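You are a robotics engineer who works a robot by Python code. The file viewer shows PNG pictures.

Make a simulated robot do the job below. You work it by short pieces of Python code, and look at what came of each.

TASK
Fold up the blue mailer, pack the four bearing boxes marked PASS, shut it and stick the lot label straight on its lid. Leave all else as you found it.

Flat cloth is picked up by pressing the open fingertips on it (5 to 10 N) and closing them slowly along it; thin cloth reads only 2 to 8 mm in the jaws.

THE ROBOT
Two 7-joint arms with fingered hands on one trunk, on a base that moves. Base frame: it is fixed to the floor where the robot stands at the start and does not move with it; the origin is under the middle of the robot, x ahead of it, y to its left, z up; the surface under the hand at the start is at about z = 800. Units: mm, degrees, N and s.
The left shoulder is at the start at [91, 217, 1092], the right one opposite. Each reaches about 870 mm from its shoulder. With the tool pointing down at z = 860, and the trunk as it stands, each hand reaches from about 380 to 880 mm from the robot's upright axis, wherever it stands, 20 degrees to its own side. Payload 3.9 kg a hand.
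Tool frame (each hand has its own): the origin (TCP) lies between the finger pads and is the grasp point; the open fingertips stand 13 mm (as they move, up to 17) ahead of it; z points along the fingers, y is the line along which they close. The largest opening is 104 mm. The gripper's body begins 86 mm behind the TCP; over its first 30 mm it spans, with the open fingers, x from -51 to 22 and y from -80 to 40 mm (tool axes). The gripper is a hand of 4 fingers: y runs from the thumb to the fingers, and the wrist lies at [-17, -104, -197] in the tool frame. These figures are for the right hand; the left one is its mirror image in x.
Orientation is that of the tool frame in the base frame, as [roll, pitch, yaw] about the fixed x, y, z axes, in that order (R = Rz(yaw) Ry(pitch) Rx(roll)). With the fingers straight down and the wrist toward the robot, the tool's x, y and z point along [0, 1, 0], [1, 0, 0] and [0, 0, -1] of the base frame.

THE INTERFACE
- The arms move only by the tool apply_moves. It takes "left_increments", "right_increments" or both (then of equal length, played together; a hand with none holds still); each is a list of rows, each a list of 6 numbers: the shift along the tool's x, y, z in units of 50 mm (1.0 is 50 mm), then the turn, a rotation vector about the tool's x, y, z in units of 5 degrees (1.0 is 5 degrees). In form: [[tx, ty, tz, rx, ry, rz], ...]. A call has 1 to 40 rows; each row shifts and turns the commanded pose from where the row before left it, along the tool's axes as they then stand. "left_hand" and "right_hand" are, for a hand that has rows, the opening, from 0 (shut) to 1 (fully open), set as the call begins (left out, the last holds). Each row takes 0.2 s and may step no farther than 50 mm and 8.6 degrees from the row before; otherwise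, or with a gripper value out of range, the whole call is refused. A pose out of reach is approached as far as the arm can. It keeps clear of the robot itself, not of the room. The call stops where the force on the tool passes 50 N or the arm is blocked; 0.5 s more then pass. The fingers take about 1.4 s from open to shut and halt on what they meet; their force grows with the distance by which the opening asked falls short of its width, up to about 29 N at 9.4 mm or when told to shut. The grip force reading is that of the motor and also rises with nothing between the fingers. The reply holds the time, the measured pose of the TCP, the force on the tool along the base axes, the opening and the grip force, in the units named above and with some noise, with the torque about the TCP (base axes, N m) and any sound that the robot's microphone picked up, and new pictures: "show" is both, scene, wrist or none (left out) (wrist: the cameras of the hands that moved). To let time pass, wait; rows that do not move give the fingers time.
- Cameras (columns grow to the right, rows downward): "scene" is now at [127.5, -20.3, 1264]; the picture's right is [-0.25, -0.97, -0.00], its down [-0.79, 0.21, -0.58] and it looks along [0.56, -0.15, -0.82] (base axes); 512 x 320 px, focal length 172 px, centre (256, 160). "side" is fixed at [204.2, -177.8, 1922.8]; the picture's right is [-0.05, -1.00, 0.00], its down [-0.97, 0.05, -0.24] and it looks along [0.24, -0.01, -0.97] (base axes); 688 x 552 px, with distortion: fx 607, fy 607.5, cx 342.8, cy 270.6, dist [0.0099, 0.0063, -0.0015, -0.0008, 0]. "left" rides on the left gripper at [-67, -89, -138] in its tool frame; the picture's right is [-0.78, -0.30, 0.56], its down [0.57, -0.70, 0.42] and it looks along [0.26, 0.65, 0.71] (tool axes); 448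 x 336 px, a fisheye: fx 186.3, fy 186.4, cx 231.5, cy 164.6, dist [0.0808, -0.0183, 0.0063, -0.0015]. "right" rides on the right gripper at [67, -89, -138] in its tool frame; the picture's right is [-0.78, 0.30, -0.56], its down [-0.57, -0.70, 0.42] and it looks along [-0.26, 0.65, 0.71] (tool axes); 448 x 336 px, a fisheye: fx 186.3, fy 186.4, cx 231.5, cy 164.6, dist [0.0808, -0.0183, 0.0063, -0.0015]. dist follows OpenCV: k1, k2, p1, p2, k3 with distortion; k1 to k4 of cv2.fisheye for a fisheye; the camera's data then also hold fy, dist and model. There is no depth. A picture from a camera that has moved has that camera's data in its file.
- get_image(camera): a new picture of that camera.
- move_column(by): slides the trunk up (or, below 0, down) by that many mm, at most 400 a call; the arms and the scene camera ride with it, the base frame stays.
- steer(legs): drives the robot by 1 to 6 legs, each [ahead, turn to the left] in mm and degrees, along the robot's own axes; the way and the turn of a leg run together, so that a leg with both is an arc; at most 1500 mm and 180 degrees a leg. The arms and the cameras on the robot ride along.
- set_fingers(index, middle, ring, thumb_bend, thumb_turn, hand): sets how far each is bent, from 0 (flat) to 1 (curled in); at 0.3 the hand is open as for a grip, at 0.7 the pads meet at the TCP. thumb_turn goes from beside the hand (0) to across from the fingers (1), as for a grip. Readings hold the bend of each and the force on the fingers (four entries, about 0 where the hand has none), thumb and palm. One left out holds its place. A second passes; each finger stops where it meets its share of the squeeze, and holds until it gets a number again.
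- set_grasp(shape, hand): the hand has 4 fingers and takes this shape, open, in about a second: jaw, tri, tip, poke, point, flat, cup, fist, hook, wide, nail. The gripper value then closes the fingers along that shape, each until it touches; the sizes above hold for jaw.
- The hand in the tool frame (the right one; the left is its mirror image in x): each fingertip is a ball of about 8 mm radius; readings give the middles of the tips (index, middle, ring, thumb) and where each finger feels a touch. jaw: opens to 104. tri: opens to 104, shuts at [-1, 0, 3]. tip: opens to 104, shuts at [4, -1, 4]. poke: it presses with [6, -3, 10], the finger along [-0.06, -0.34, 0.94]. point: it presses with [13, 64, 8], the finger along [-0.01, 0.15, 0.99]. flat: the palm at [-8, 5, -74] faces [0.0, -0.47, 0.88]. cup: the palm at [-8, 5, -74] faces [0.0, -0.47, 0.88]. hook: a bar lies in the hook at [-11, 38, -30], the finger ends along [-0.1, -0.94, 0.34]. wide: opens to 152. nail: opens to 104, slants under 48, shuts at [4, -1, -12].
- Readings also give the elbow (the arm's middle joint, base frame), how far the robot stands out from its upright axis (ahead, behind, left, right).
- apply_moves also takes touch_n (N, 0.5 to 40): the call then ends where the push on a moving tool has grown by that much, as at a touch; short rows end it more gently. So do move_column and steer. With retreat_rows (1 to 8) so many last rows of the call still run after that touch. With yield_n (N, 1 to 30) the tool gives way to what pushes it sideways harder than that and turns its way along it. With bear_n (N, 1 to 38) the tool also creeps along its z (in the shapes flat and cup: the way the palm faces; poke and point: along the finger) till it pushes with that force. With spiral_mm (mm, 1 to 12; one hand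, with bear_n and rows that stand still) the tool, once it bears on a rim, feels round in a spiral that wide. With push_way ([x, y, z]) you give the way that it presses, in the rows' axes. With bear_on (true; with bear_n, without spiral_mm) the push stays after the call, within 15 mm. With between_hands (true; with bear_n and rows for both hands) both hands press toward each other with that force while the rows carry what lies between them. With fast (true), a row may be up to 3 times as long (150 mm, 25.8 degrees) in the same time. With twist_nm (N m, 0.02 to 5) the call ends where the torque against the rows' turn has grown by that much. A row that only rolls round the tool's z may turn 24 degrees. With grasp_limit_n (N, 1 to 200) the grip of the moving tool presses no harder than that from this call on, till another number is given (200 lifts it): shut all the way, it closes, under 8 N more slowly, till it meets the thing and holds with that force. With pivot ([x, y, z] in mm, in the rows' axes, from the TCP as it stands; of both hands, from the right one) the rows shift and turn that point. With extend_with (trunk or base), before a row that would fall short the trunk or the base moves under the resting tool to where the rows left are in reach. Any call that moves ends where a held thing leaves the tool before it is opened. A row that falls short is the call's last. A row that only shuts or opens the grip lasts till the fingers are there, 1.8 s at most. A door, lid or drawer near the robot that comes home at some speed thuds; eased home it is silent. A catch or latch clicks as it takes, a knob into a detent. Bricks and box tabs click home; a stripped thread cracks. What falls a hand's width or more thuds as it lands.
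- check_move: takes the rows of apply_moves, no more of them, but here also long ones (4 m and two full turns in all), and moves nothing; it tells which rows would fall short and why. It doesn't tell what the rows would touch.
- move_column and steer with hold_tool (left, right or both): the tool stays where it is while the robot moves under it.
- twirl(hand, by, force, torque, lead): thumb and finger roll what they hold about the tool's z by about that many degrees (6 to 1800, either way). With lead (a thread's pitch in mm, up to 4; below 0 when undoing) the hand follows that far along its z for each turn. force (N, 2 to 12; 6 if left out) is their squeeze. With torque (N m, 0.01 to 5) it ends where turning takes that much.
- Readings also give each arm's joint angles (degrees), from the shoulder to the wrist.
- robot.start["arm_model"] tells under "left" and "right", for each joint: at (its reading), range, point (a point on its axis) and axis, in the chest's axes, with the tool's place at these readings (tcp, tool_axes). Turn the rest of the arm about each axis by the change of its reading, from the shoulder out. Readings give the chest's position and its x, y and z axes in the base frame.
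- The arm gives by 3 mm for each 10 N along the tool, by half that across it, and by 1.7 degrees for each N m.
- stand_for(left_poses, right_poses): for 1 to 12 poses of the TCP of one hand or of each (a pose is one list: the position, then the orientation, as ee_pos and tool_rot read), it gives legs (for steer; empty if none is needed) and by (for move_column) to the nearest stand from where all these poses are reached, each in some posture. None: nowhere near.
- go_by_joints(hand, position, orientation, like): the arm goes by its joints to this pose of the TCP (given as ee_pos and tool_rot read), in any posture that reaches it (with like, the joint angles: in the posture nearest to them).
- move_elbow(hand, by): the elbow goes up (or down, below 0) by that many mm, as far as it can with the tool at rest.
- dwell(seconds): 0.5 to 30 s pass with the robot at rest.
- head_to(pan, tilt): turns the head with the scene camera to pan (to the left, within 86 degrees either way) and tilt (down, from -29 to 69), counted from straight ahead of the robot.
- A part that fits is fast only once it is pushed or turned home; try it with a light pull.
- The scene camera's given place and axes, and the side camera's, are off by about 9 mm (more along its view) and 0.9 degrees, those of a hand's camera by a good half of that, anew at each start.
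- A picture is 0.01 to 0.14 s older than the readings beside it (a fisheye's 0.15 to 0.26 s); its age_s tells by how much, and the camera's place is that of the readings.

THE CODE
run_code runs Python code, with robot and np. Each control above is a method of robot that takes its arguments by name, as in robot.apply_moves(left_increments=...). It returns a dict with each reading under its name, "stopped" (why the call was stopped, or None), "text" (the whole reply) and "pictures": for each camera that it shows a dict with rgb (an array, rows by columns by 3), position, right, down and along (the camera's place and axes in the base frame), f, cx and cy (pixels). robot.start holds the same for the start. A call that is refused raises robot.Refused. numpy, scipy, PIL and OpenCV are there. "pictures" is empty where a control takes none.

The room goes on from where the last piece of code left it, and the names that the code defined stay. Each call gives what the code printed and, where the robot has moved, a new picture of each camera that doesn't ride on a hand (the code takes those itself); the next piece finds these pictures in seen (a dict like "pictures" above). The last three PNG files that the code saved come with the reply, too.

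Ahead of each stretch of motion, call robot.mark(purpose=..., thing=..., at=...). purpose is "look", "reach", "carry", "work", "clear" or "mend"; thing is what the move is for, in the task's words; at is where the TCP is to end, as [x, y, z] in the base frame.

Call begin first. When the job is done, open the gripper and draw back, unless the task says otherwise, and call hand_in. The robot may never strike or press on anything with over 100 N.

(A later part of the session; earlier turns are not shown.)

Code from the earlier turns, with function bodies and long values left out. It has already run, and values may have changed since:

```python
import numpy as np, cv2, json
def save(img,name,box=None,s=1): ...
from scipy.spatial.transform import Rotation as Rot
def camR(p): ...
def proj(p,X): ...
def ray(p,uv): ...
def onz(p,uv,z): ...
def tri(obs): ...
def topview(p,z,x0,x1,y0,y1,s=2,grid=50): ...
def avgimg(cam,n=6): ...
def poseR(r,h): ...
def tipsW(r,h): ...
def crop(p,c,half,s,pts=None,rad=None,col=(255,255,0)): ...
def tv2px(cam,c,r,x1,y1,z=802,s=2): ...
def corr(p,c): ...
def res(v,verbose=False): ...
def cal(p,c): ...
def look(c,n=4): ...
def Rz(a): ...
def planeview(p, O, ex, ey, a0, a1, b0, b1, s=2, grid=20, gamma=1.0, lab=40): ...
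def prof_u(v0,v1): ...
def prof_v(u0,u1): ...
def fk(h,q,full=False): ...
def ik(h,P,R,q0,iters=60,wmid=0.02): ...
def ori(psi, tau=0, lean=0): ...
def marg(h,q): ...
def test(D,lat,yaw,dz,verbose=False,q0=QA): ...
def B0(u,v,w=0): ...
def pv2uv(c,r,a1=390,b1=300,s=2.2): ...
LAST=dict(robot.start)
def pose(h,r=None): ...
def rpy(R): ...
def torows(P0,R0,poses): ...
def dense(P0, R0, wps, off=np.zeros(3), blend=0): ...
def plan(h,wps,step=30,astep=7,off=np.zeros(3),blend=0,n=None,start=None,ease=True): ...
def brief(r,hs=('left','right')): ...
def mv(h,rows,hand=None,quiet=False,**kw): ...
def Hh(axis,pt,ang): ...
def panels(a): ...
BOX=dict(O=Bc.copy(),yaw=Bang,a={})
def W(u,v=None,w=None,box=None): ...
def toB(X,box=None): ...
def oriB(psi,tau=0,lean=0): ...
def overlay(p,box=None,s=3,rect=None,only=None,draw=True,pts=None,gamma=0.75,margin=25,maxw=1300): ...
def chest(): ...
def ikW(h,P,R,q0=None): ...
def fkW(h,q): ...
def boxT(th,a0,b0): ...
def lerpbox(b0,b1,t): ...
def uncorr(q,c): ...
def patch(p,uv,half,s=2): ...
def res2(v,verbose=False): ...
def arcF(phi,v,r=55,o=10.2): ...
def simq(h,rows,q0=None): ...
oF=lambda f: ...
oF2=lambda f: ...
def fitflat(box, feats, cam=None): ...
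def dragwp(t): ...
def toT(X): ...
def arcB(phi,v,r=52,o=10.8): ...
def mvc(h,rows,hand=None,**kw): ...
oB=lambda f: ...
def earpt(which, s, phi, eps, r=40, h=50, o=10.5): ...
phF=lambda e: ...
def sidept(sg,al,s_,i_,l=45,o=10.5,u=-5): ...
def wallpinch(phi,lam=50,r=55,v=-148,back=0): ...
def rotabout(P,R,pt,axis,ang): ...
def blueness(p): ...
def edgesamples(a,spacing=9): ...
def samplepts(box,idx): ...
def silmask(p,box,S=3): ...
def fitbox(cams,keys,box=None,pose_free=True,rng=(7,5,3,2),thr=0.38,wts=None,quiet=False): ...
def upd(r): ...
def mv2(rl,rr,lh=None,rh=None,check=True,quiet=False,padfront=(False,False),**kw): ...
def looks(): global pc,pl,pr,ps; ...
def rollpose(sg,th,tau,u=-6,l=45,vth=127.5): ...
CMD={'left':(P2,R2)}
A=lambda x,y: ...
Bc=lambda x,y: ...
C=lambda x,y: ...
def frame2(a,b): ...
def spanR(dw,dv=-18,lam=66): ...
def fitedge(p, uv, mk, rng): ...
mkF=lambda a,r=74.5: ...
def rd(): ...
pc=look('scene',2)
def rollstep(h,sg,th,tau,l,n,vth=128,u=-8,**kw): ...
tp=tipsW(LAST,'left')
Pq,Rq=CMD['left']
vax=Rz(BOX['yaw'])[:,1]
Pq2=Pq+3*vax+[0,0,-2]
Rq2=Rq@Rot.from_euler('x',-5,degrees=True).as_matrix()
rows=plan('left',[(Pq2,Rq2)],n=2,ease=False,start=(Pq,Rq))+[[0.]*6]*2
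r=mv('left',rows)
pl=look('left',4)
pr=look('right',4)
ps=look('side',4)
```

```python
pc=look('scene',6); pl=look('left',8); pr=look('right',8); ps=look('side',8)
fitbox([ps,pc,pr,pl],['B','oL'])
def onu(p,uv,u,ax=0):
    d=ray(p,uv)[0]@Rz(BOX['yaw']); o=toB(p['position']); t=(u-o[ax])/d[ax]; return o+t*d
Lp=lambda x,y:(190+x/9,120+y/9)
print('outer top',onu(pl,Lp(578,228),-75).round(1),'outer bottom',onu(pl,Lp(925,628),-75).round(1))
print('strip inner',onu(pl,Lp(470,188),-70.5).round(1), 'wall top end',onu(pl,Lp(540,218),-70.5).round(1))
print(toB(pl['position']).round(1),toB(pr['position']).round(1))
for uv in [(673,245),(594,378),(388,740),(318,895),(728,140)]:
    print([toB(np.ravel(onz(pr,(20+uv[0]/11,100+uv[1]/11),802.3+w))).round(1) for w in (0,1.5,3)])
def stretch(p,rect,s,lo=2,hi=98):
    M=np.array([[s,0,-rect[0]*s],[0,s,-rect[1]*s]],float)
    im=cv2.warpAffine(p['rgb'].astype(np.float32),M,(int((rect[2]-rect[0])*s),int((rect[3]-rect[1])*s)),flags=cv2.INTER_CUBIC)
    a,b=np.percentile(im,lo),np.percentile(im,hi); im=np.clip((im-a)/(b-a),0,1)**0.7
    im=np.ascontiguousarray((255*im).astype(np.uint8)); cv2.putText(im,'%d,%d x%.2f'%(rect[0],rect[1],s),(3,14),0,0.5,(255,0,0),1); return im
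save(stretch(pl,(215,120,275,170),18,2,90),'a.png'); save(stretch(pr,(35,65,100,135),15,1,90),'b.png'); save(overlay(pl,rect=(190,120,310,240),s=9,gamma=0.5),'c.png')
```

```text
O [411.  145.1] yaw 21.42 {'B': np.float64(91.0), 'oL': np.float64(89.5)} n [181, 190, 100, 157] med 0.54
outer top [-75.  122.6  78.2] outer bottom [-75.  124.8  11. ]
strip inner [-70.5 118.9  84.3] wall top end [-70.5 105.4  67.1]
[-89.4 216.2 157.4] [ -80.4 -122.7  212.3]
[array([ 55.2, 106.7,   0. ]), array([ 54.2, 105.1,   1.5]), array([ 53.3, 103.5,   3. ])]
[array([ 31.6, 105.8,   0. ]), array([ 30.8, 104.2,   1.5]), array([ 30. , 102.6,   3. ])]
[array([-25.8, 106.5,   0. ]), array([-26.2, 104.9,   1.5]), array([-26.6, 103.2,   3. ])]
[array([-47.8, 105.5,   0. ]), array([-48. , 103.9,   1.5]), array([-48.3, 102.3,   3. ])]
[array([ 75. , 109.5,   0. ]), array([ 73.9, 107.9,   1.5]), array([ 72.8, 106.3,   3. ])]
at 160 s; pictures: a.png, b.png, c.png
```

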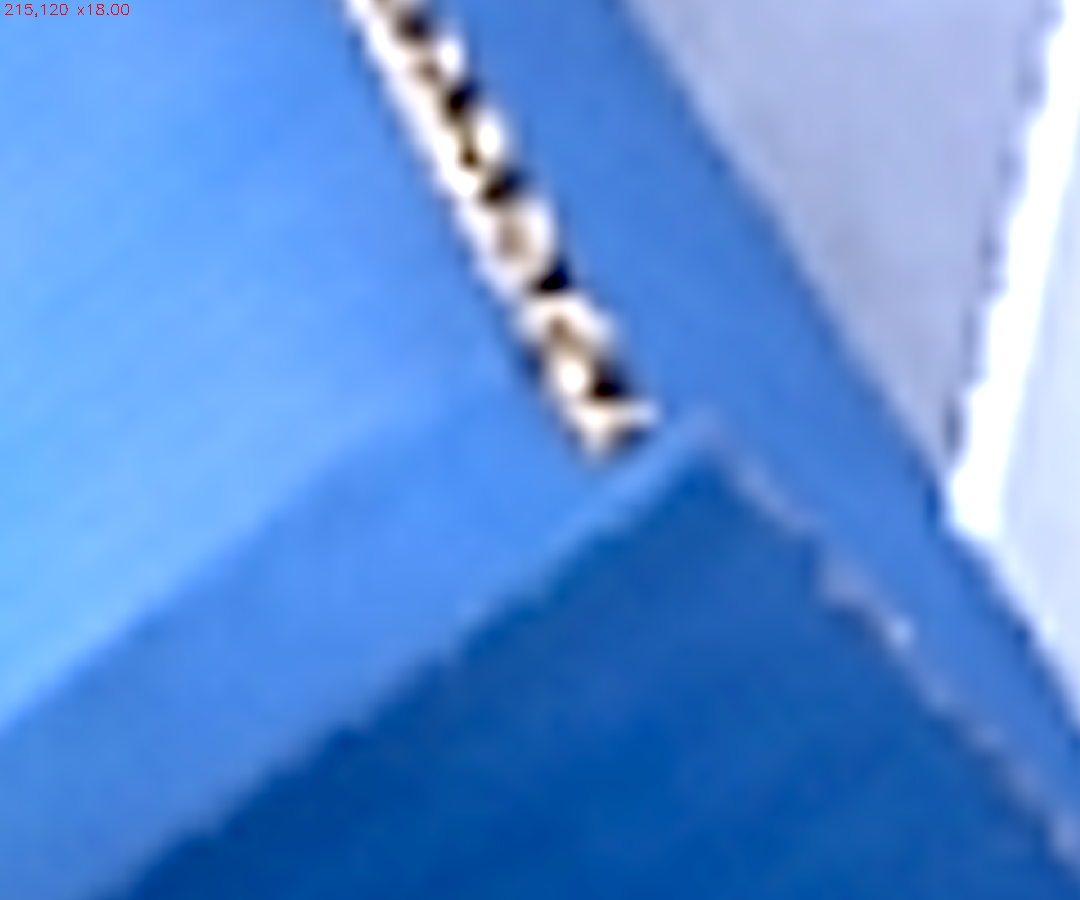

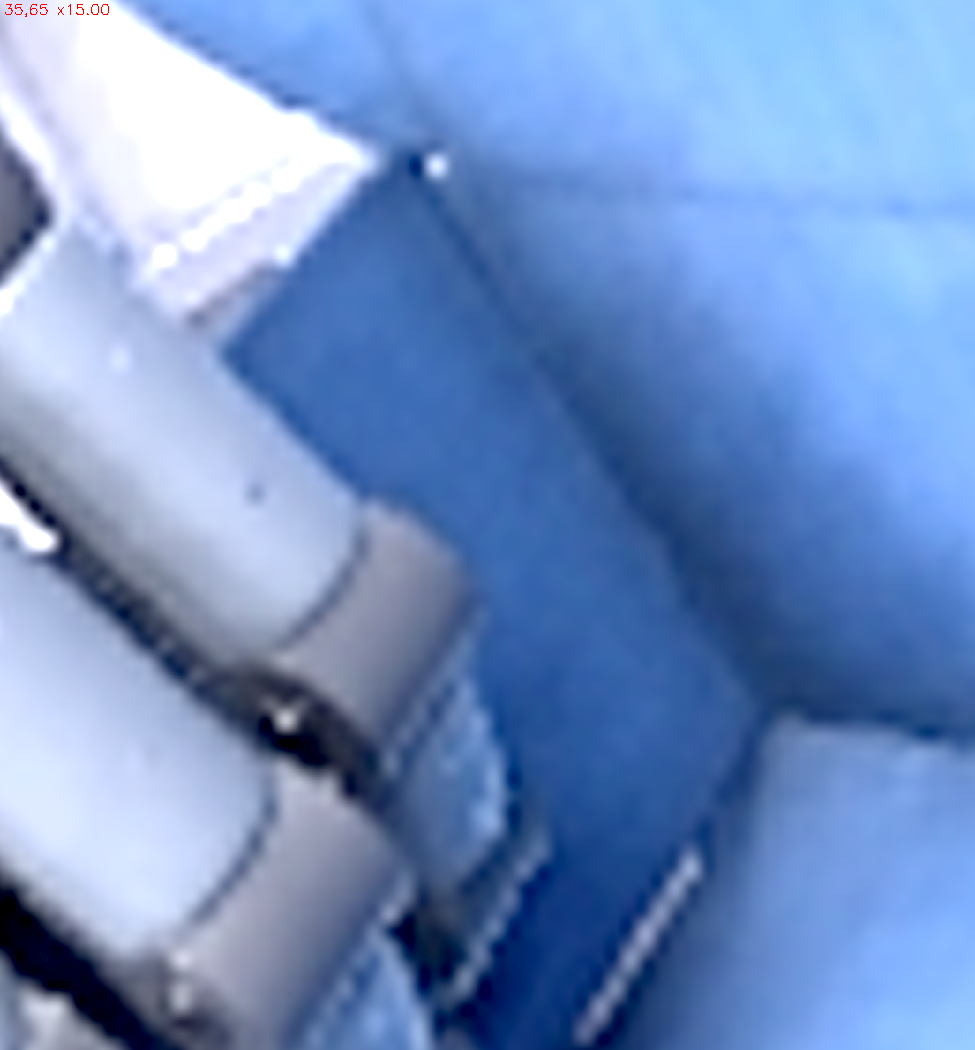

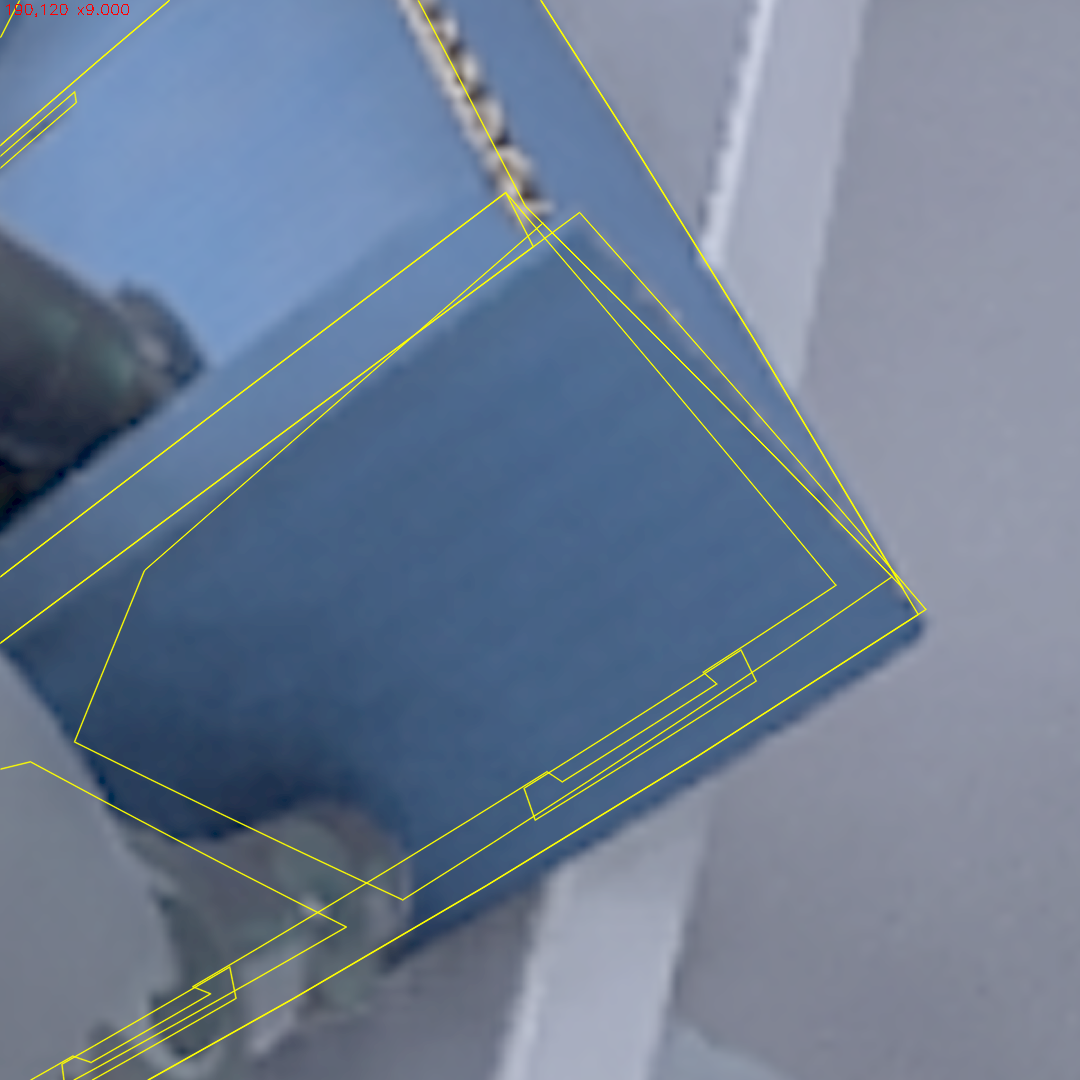

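```python
Pq,Rq=CMD['left']
Pq2=Pq+[0,0,-8]; Rq2=Rq@Rot.from_euler('x',7,degrees=True).as_matrix()
rows=plan('left',[(Pq2,Rq2)],n=4,ease=False,start=(Pq,Rq))+[[0.]*6]*2
robot.mark(purpose='work',thing='blue mailer: press left wall down until the tabs click',at=Pq2.round().tolist())
r=mv('left',rows); CMD['left']=(Pq2,Rq2)
print(toB(tipsW(r,'left')).round(1),r['left_bend'],r['right_finger forces'])
pl=look('left',4); pr=look('right',4); ps=look('side',4)
save(overlay(pl,rect=(190,110,310,230),s=9,draw=False,gamma=0.5),'b.png'); save(overlay(pr,rect=(20,100,110,200),s=11,gamma=0.5,draw=False),'c.png')
```

```text
t=161.8 stopped=None
left pos [359.9, 248.0, 830.9] rot [179.5, -0.5, 21.9] F [0.0, 2.8, 13.3] T [0.01, -0.02, 0.0] gap 16.0 grip 28.7 ff [12.6, 5.8, 2.4, 0.0, 23.6, 0.1] q [20, 57, -15, 124, 87, -80, -31]
left_mean force: [-0.64, 3.25, 13.86]
left_touch: [[-7.9, 7.1, 2.4], [11.2, 7.8, 1.3], [30.9, 7.9, -0.6], [1.6, -3.1, -0.2]]
right_mean force: [1.36, -1.9, 1.09]
right_touch: [[16.7, 79.7, -24.4], None, None, [2.2, -32.6, -4.0]]
left joints allow a turn about the tool's z of: [170.0, -110.0]
[[-18.  101.5  25.6]
 [  1.2 100.1  27.5]
 [ 21.  100.7  29.6]
 [ -9.3 123.9  28.5]] [0.68, 0.67, 0.66, 0.65, 1.0] [1.6, 0.0, 0.0, 0.0, 1.6, 0.1]
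at 162 s; pictures: scene, side, b.png, c.png
```

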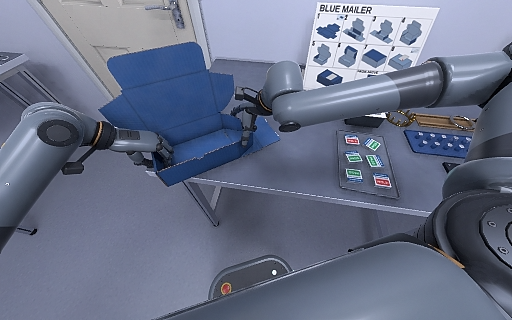

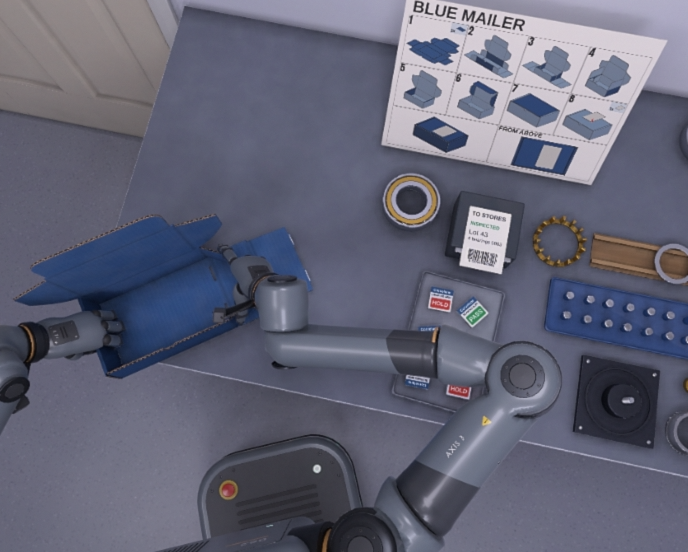

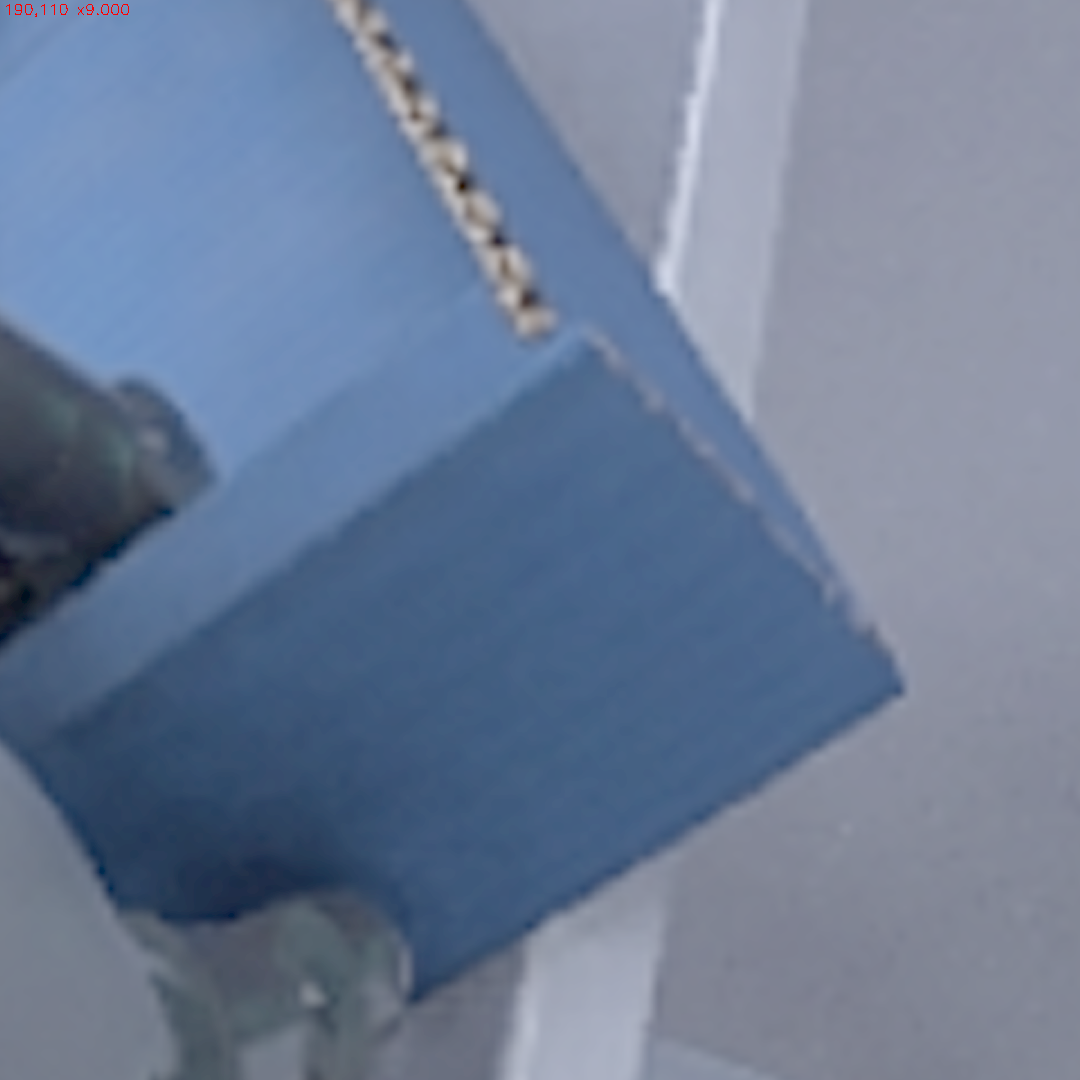

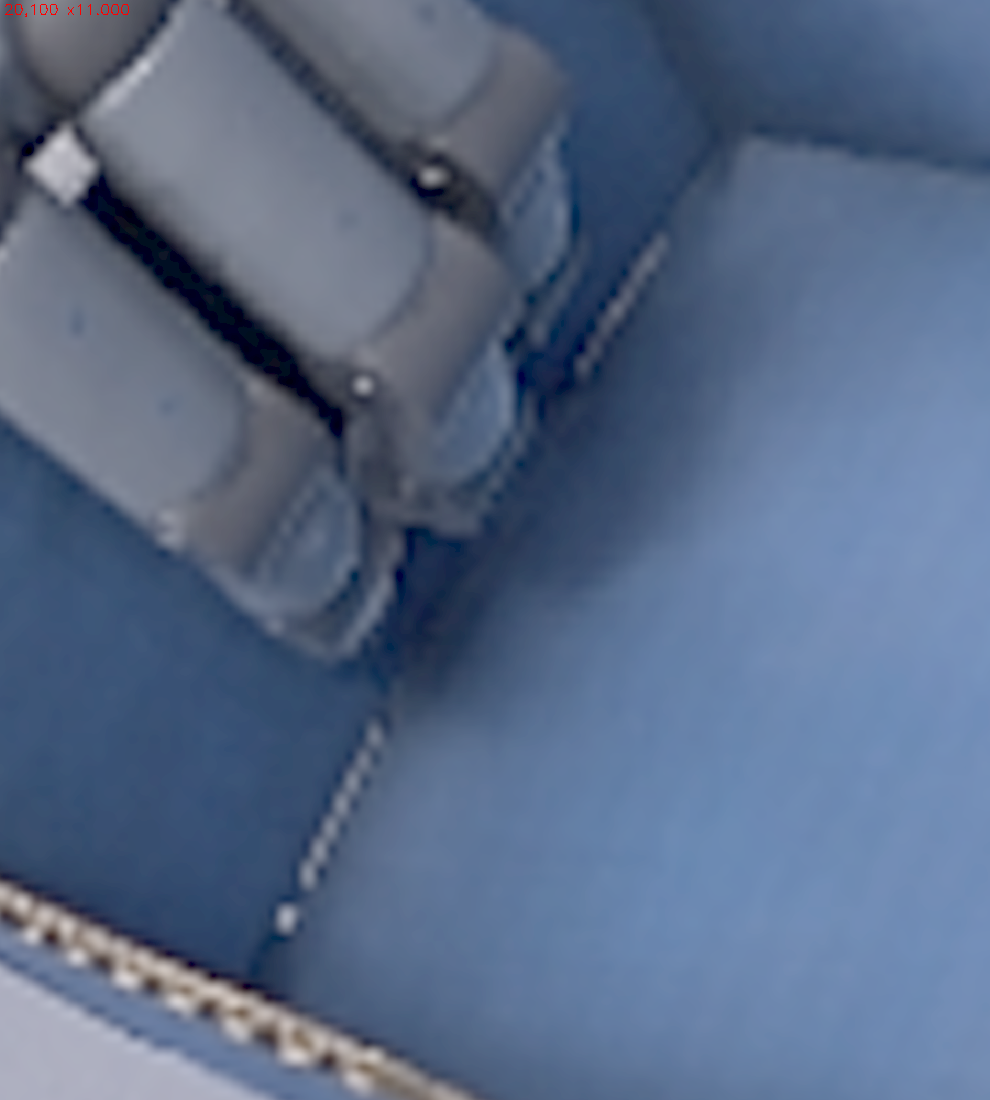

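```python
print([l for l in LAST['text'].split('\n') if 'ound' in l or 'lick' in l or 'hear' in l])
Pq,Rq=CMD['left']
Pq2=Pq+[0,0,-6]+1.5*vax; Rq2=Rq@Rot.from_euler('x',4,degrees=True).as_matrix()
rows=plan('left',[(Pq2,Rq2)],n=3,ease=False,start=(Pq,Rq))+[[0.]*6]*2
robot.mark(purpose='work',thing='blue mailer: press left wall down until the tabs click',at=Pq2.round().tolist())
r=mv('left',rows); CMD['left']=(Pq2,Rq2)
print(toB(tipsW(r,'left')).round(1),r['left_bend'],r['right_finger forces'])
pl=look('left',4); pr=look('right',4); ps=look('side',4)
save(overlay(pl,rect=(190,110,310,230),s=9,draw=False,gamma=0.5),'b.png'); save(overlay(pr,rect=(20,100,110,200),s=11,gamma=0.5,draw=False),'c.png')
```

```text
[]
t=163.2 stopped=stopped in row 5 (right hand): the held thing left the tool; the commanded pose is now the measured one
left pos [359.0, 249.5, 830.0] rot [-177.0, -0.9, 22.0] F [-1.0, 1.0, 4.7] T [-0.08, -0.02, 0.0] gap 12.9 grip 28.9 ff [13.8, 6.4, 1.5, 0.0, 23.4, 0.0] q [22, 58, -17, 124, 85, -81, -29]
left_mean force: [-0.12, 2.23, 20.78]
left_touch: [[-8.3, 7.4, 2.1], [10.8, 7.8, 1.9], [31.0, 7.0, -0.1], [1.2, -1.7, 0.1]]
right_mean force: [-0.72, -0.88, 0.05]
right_touch: [[17.4, 84.1, -26.5], None, None, [2.3, -32.1, -5.0]]
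left joints allow a turn about the tool's z of: [170.0, -110.0]
stopped in row 5 (right hand): the held thing left the tool; the commanded pose is now the measured one
[[-17.9 104.1  25.6]
 [  0.6 104.4  25.4]
 [ 21.4 103.8  27.8]
 [ -9.2 123.8  29.2]] [0.7, 0.68, 0.67, 0.66, 1.0] [1.5, 0.0, 0.0, 0.1, 1.3, 0.1]
at 163 s; pictures: scene, side, b.png, c.png
```

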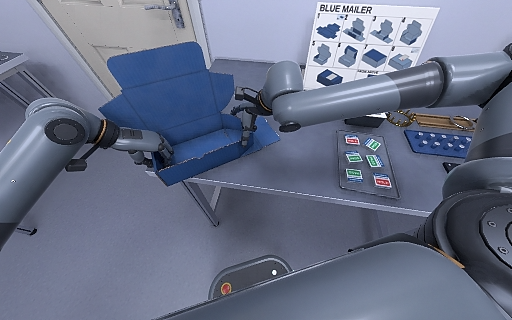

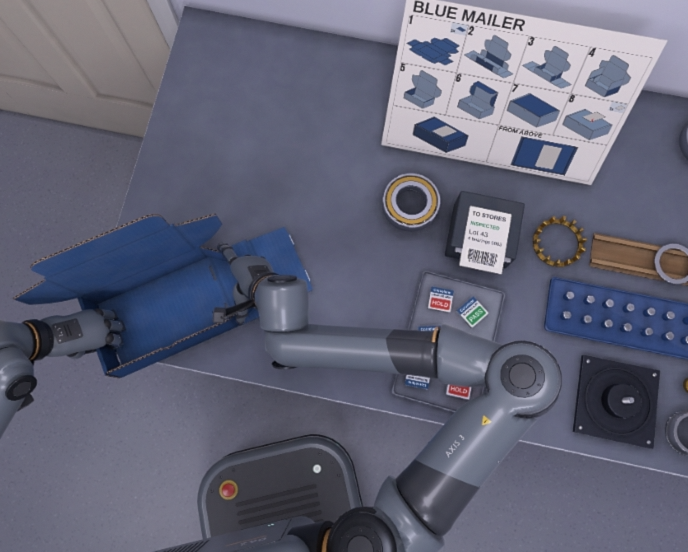

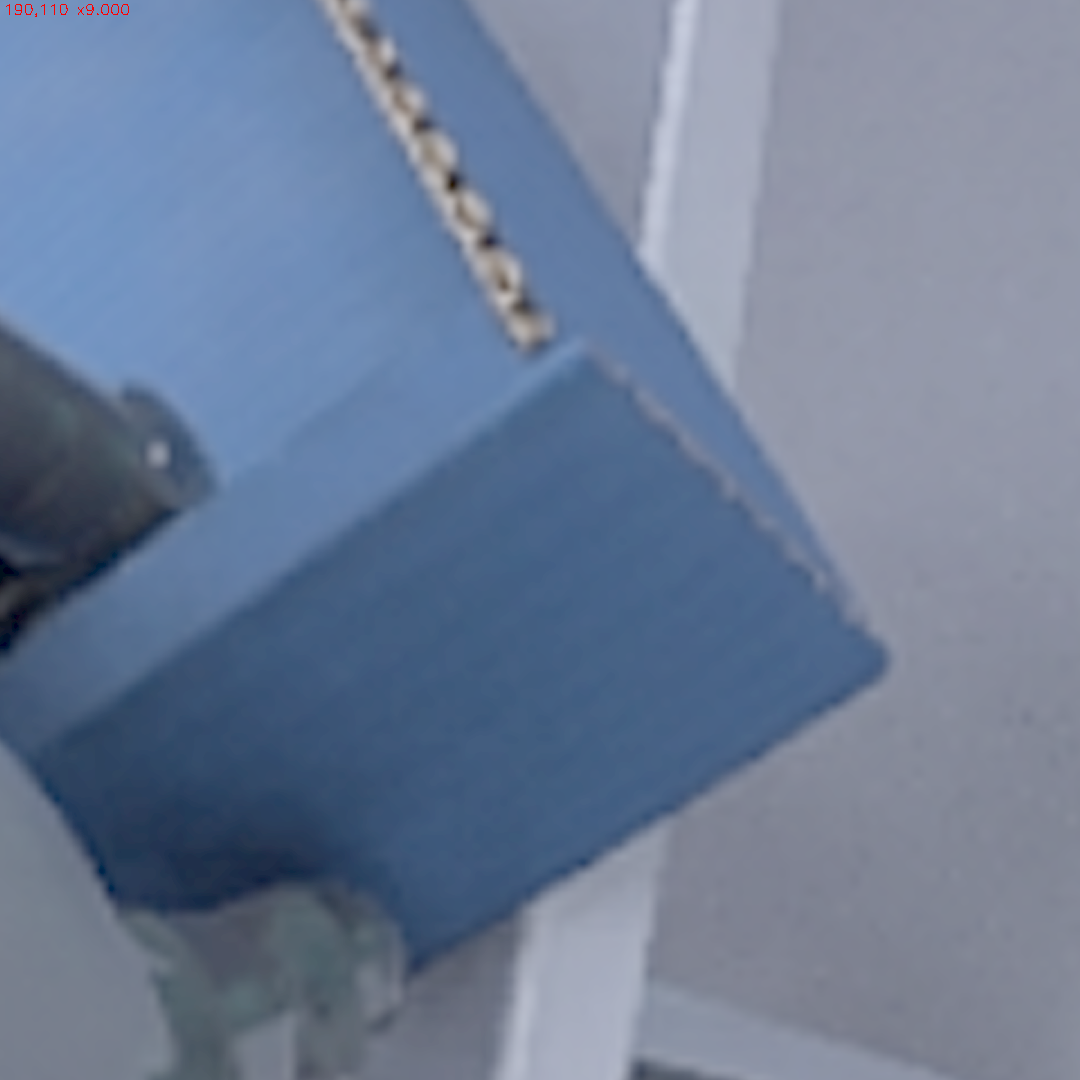

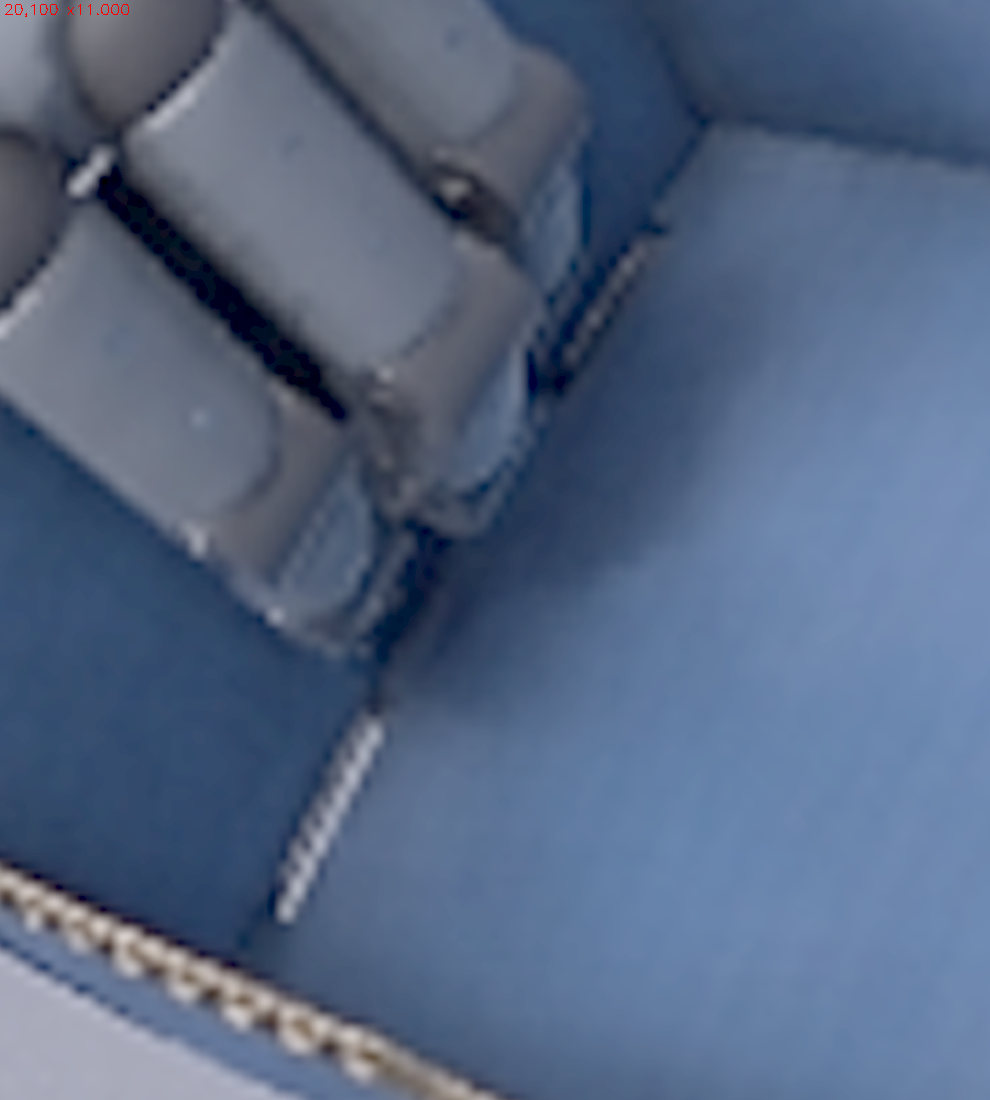

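```python
print(LAST['text']); print(list(robot.start.keys()))
pc=look('scene',6); pl=look('left',8); pr=look('right',8); ps=look('side',8)
fitbox([ps,pc,pr,pl],['B','oL'])
save(stretch(pr,(35,65,100,135),15,1,90),'b.png'); save(stretch(pr,(25,145,75,195),18,1,97),'a.png'); save(stretch(ps,(80,335,140,385),16,1,90),'c.png')
```

```text
time: 163.2
left_ee_pos: [359.0, 249.5, 830.0]
left_tool_rot: [-177.0, -0.9, 22.0]
left_wrist_force: [-1.0, 1.0, 4.7]
left_mean force: [-0.12, 2.23, 20.78]
left_torque: [-0.08, -0.02, 0.0]
left_finger_gap: 12.9
left_grip_force: 28.9
left_shape: jaw
left_bend: [0.7, 0.68, 0.67, 0.66, 1.0]
left_finger forces: [13.8, 6.4, 1.5, 0.0, 23.4, 0.0]
left_fingertips: [[-7.8, 12.1, 1.3], [10.7, 12.0, 1.8], [31.6, 12.7, -0.3], [1.2, -7.7, -1.1]]
left_touch: [[-8.3, 7.4, 2.1], [10.8, 7.8, 1.9], [31.0, 7.0, -0.1], [1.2, -1.7, 0.1]]
left_joint angles: [22.1, 57.8, -17.0, 124.5, 85.0, -81.1, -28.7]
left_elbow: [26.2, 473.7, 932.1]
right_ee_pos: [429.7, 7.2, 858.1]
right_tool_rot: [-167.6, -22.6, 96.0]
right_wrist_force: [1.2, -0.6, 1.7]
right_mean force: [-0.72, -0.88, 0.05]
right_torque: [0.02, -0.1, 0.04]
right_finger_gap: 123.5
right_grip_force: 1.5
right_shape: fingers
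right_bend: [0.0, 0.9, 0.9, 0.33, 1.0]
right_finger forces: [1.5, 0.0, 0.0, 0.1, 1.3, 0.1]
right_fingertips: [[16.1, 94.3, -24.6], [-11.6, -13.4, -37.4], [-28.9, -15.6, -42.3], [-2.8, -39.2, 5.8]]
right_touch: [[17.4, 84.1, -26.5], -, -, [2.3, -32.1, -5.0]]
right_joint angles: [78.5, 78.7, -85.8, 133.8, 62.7, -48.3, 92.8]
right_elbow: [245.7, -413.8, 1124.5]
left joints allow a turn about the tool's z of: [170.0, -110.0]
trunk travel left (down, up): [-520.0, 420.0]
robot x, y, heading: [-78.3, -6.1, 10.0]
stands out: [614.0, 240.0, 535.0, 528.0]
chest position: [-81.8, -6.6, 1066.9]
chest axes: [[0.9848, 0.1735, 0.0008], [-0.1735, 0.9848, 0.0001], [-0.0008, -0.0002, 1.0]]
head pan, tilt: [-14.7, 54.6]
stopped in row 5 (right hand): the held thing left the tool; the commanded pose is now the measured one
['stopped', 'text', 'time', 'left_ee_pos', 'left_tool_rot', 'left_wrist_force', 'left_torque', 'left_finger_gap', 'left_grip_force', 'left_shape', 'left_bend', 'left_finger forces', 'left_fingertips', 'left_joint angles', 'left_elbow', 'right_ee_pos', 'right_tool_rot', 'right_wrist_force', 'right_torque', 'right_finger_gap', 'right_grip_force', 'right_shape', 'right_bend', 'right_finger forces', 'right_fingertips', 'right_joint angles', 'right_elbow', 'trunk travel left (down, up)', 'robot x, y, heading', 'stands out', 'chest position', 'chest axes', 'head pan, tilt', 'pictures', 'arm_model']
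O [412.1 145.5] yaw 21.17 {'B': np.float64(91.1), 'oL': np.float64(89.4)} n [179, 183, 101, 148] med 0.51
at 163 s; pictures: b.png, a.png, c.png
```

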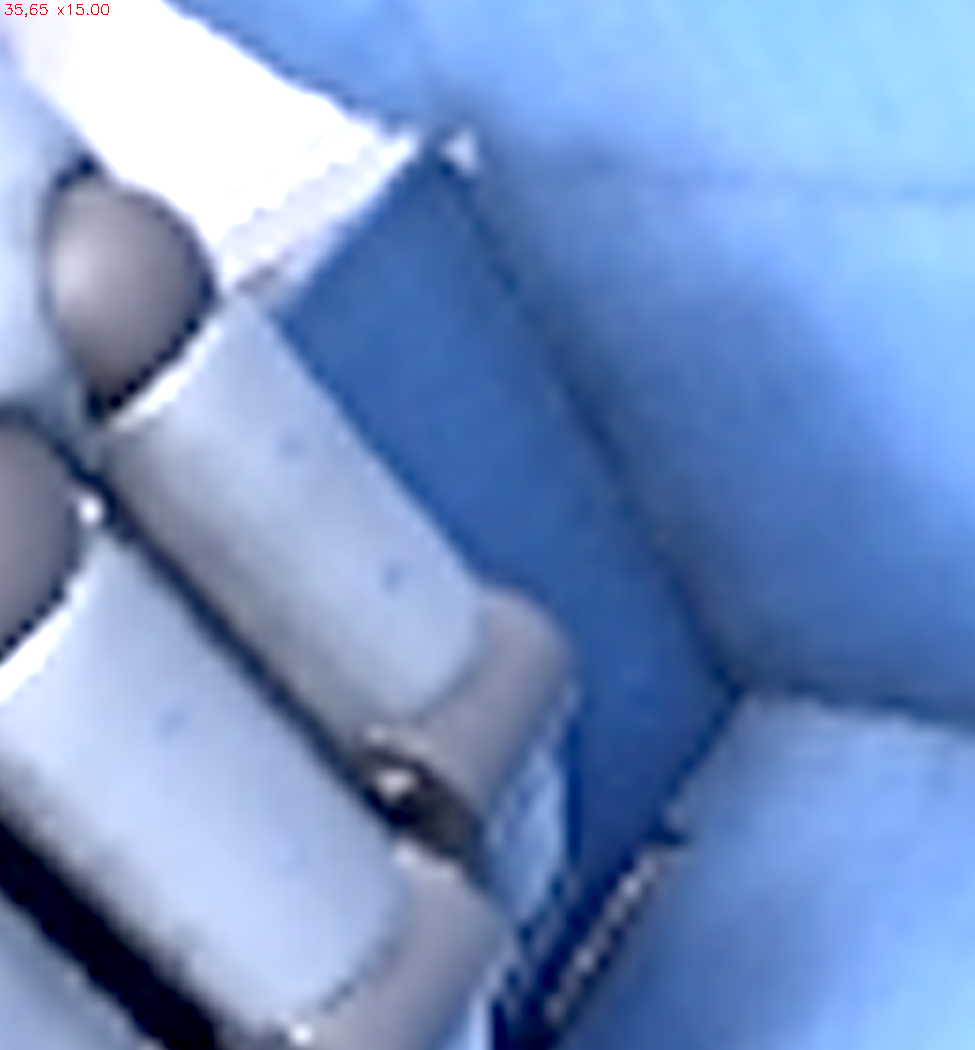

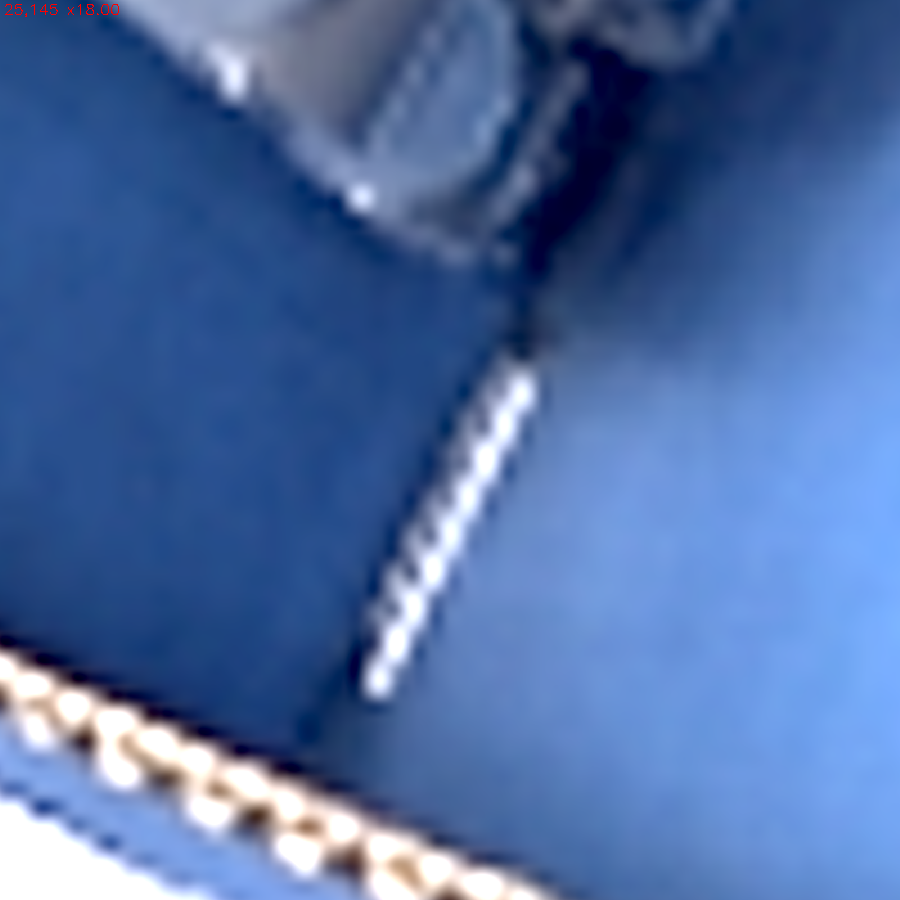

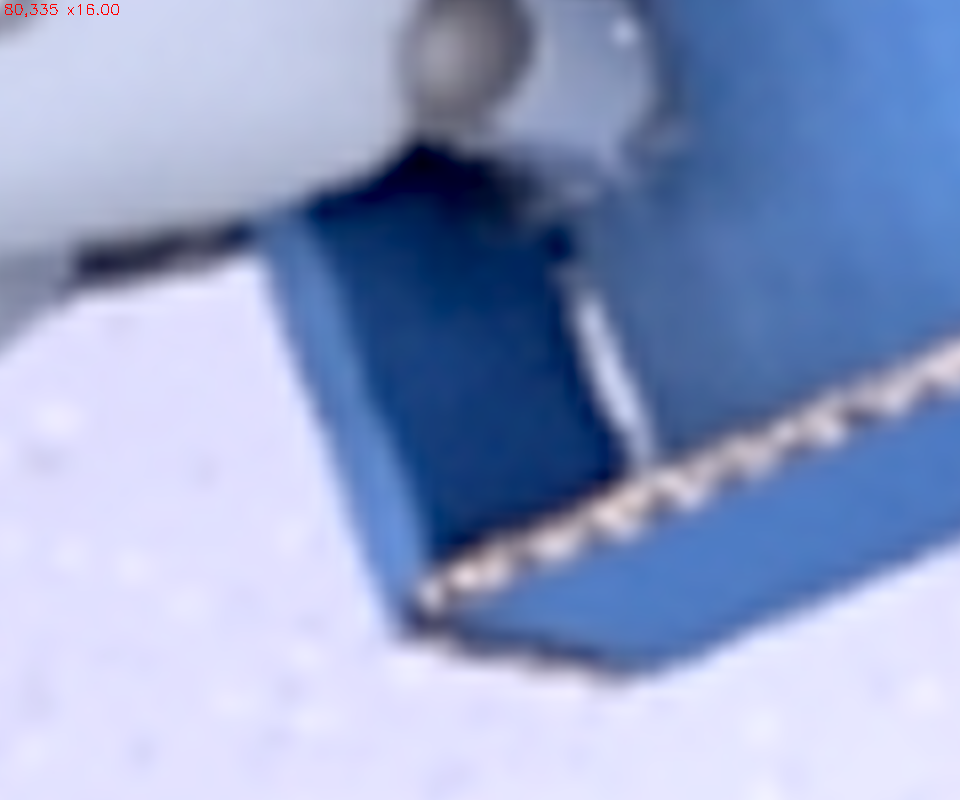

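```python
Pq,Rq=pose('left')
Pq2=Pq+[0,0,-3]
rows=plan('left',[(Pq2,Rq)],n=2,ease=False)+[[0.]*6]*4
robot.mark(purpose='work',thing='blue mailer: press left wall down until the tabs click',at=Pq2.round().tolist())
r=mv('left',rows,hand=0.0,grasp_limit_n=7); CMD['left']=(Pq2,Rq)
print(toB(tipsW(r,'left')).round(1),r['left_bend'],r['right_finger forces'])
pl=look('left',4); pr=look('right',4); ps=look('side',4)
save(overlay(pl,rect=(190,110,310,230),s=9,draw=False,gamma=0.5),'b.png'); save(overlay(pr,rect=(20,100,110,200),s=11,gamma=0.5,draw=False),'c.png')
```

```text
t=165.1 stopped=None
left pos [360.9, 247.9, 826.0] rot [-176.9, -0.9, 22.0] F [1.2, -0.1, 4.9] T [0.01, -0.03, -0.02] gap 12.6 grip 7.1 ff [2.6, 1.2, 1.0, 0.0, 4.6, 0.0] q [22, 58, -17, 124, 85, -81, -29]
left_mean force: [0.14, 0.46, 5.62]
left_touch: [[-8.5, 5.9, 4.6], [10.4, 5.8, 4.2], [31.1, 6.1, 1.2], [0.2, -3.8, 1.1]]
right_mean force: [-0.6, -1.43, 0.99]
right_touch: [[16.4, 86.7, -27.9], None, None, [3.0, -32.3, -4.8]]
left joints allow a turn about the tool's z of: [170.0, -110.0]
[[-18.9 101.4  19.9]
 [  1.1 101.1  20.7]
 [ 20.  101.7  23.7]
 [-11.3 124.1  22.5]] [0.68, 0.67, 0.66, 0.66, 1.0] [0.5, 0.0, 0.1, 0.0, 2.0, 0.1]
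at 165 s; pictures: scene, side, b.png, c.png
```

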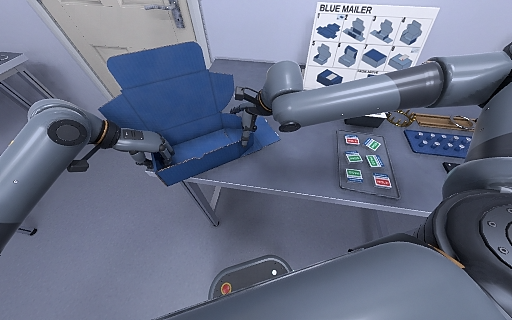

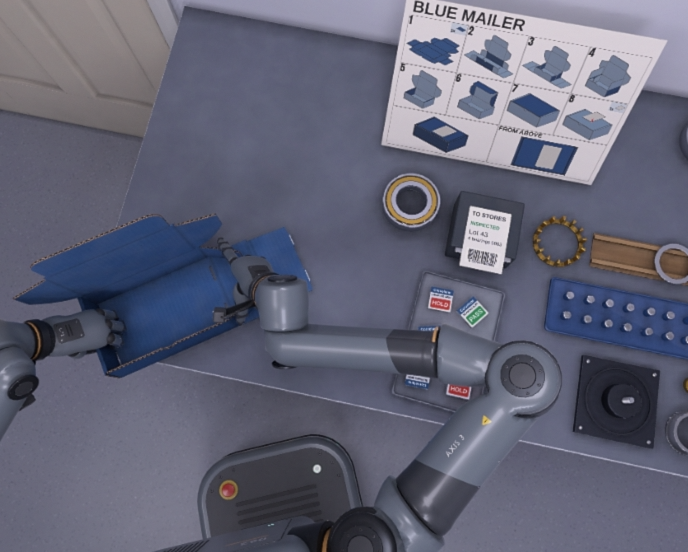

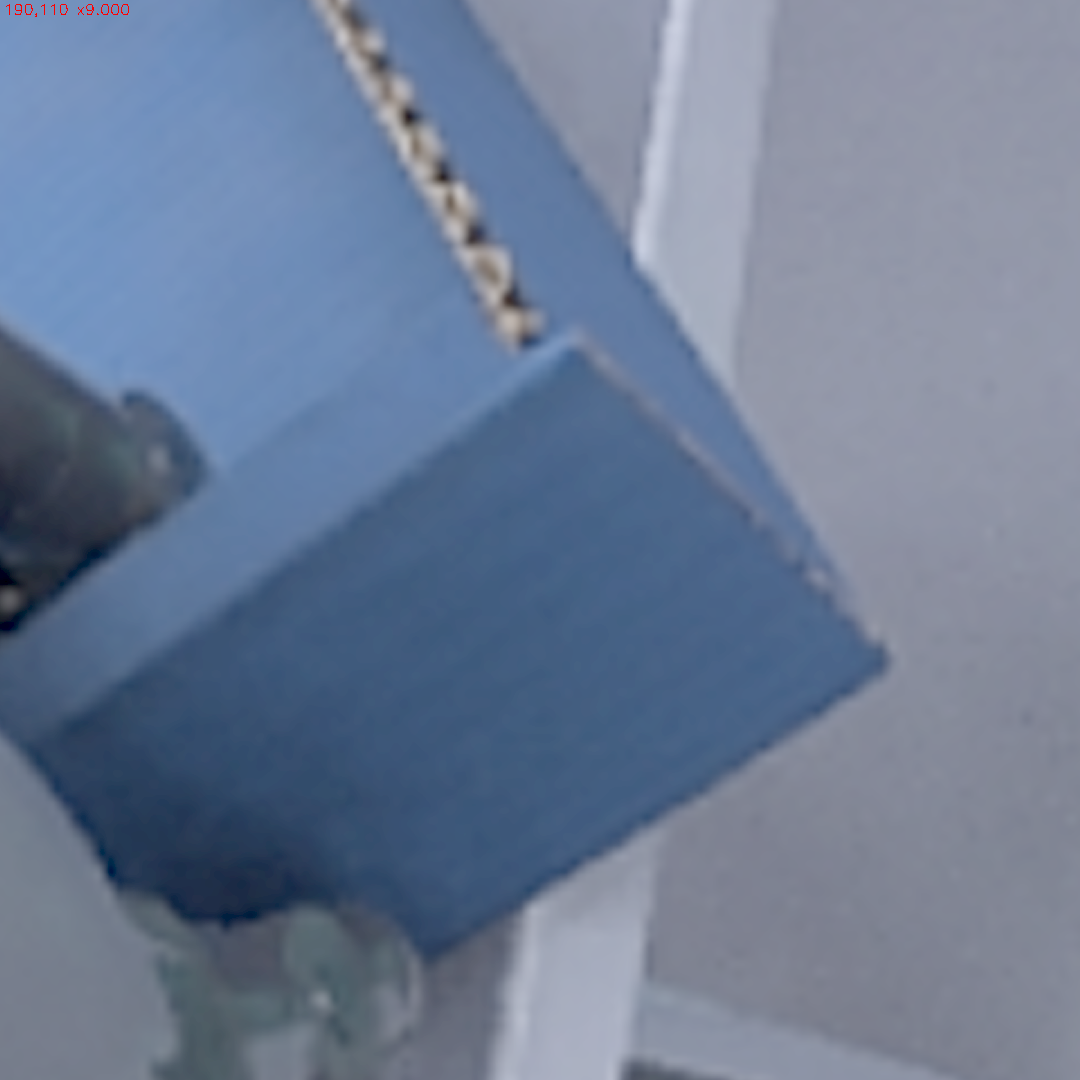

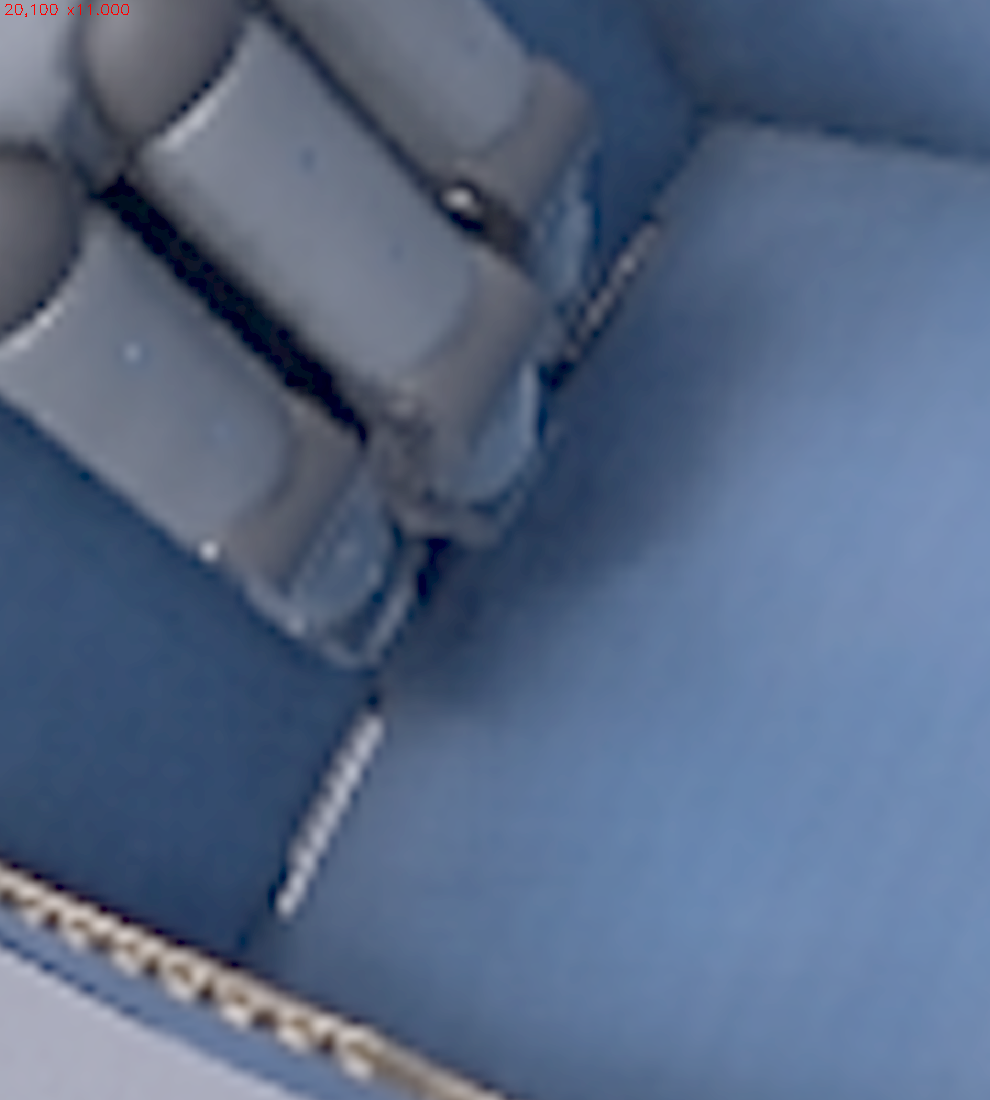

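```python
Pq,Rq=CMD['left']
robot.mark(purpose='work',thing='blue mailer: let the left tabs settle into their slots',at=Pq.round().tolist())
r=mv('left',[[0.]*6]*4,hand=0.19)
print(toB(tipsW(r,'left')).round(1),r['left_bend'],r['right_finger forces'])
pl=look('left',4); pr=look('right',4); ps=look('side',4)
save(overlay(pl,rect=(190,110,310,230),s=9,draw=False,gamma=0.5),'b.png'); save(overlay(pr,rect=(20,100,110,200),s=11,gamma=0.5,draw=False),'c.png')
```

```text
t=167.4 stopped=None
left pos [360.8, 247.6, 826.3] rot [-176.8, -0.8, 22.1] F [1.7, -0.7, -0.4] T [-0.02, -0.01, 0.04] gap 18.4 grip 0.1 ff [0.9, 0.3, 0.0, 0.0, 0.0, 0.1] q [22, 58, -17, 124, 85, -81, -29]
left_mean force: [0.71, -0.82, 0.6]
left_touch: [[-8.4, 9.8, 4.0], [11.8, 9.6, 5.4], None, None]
right_mean force: [-0.67, -0.91, 1.33]
right_touch: [[15.7, 87.3, -28.1], None, None, [3.1, -31.2, -5.7]]
left joints allow a turn about the tool's z of: [170.0, -110.0]
[[-18.3  98.2  20.1]
 [  0.8  97.5  19.4]
 [ 19.9  97.2  22.5]
 [-10.  128.   22.6]] [0.64, 0.63, 0.63, 0.63, 1.0] [0.6, 0.0, 0.0, 0.0, 1.3, 0.0]
at 168 s; pictures: scene, side, b.png, c.png
```

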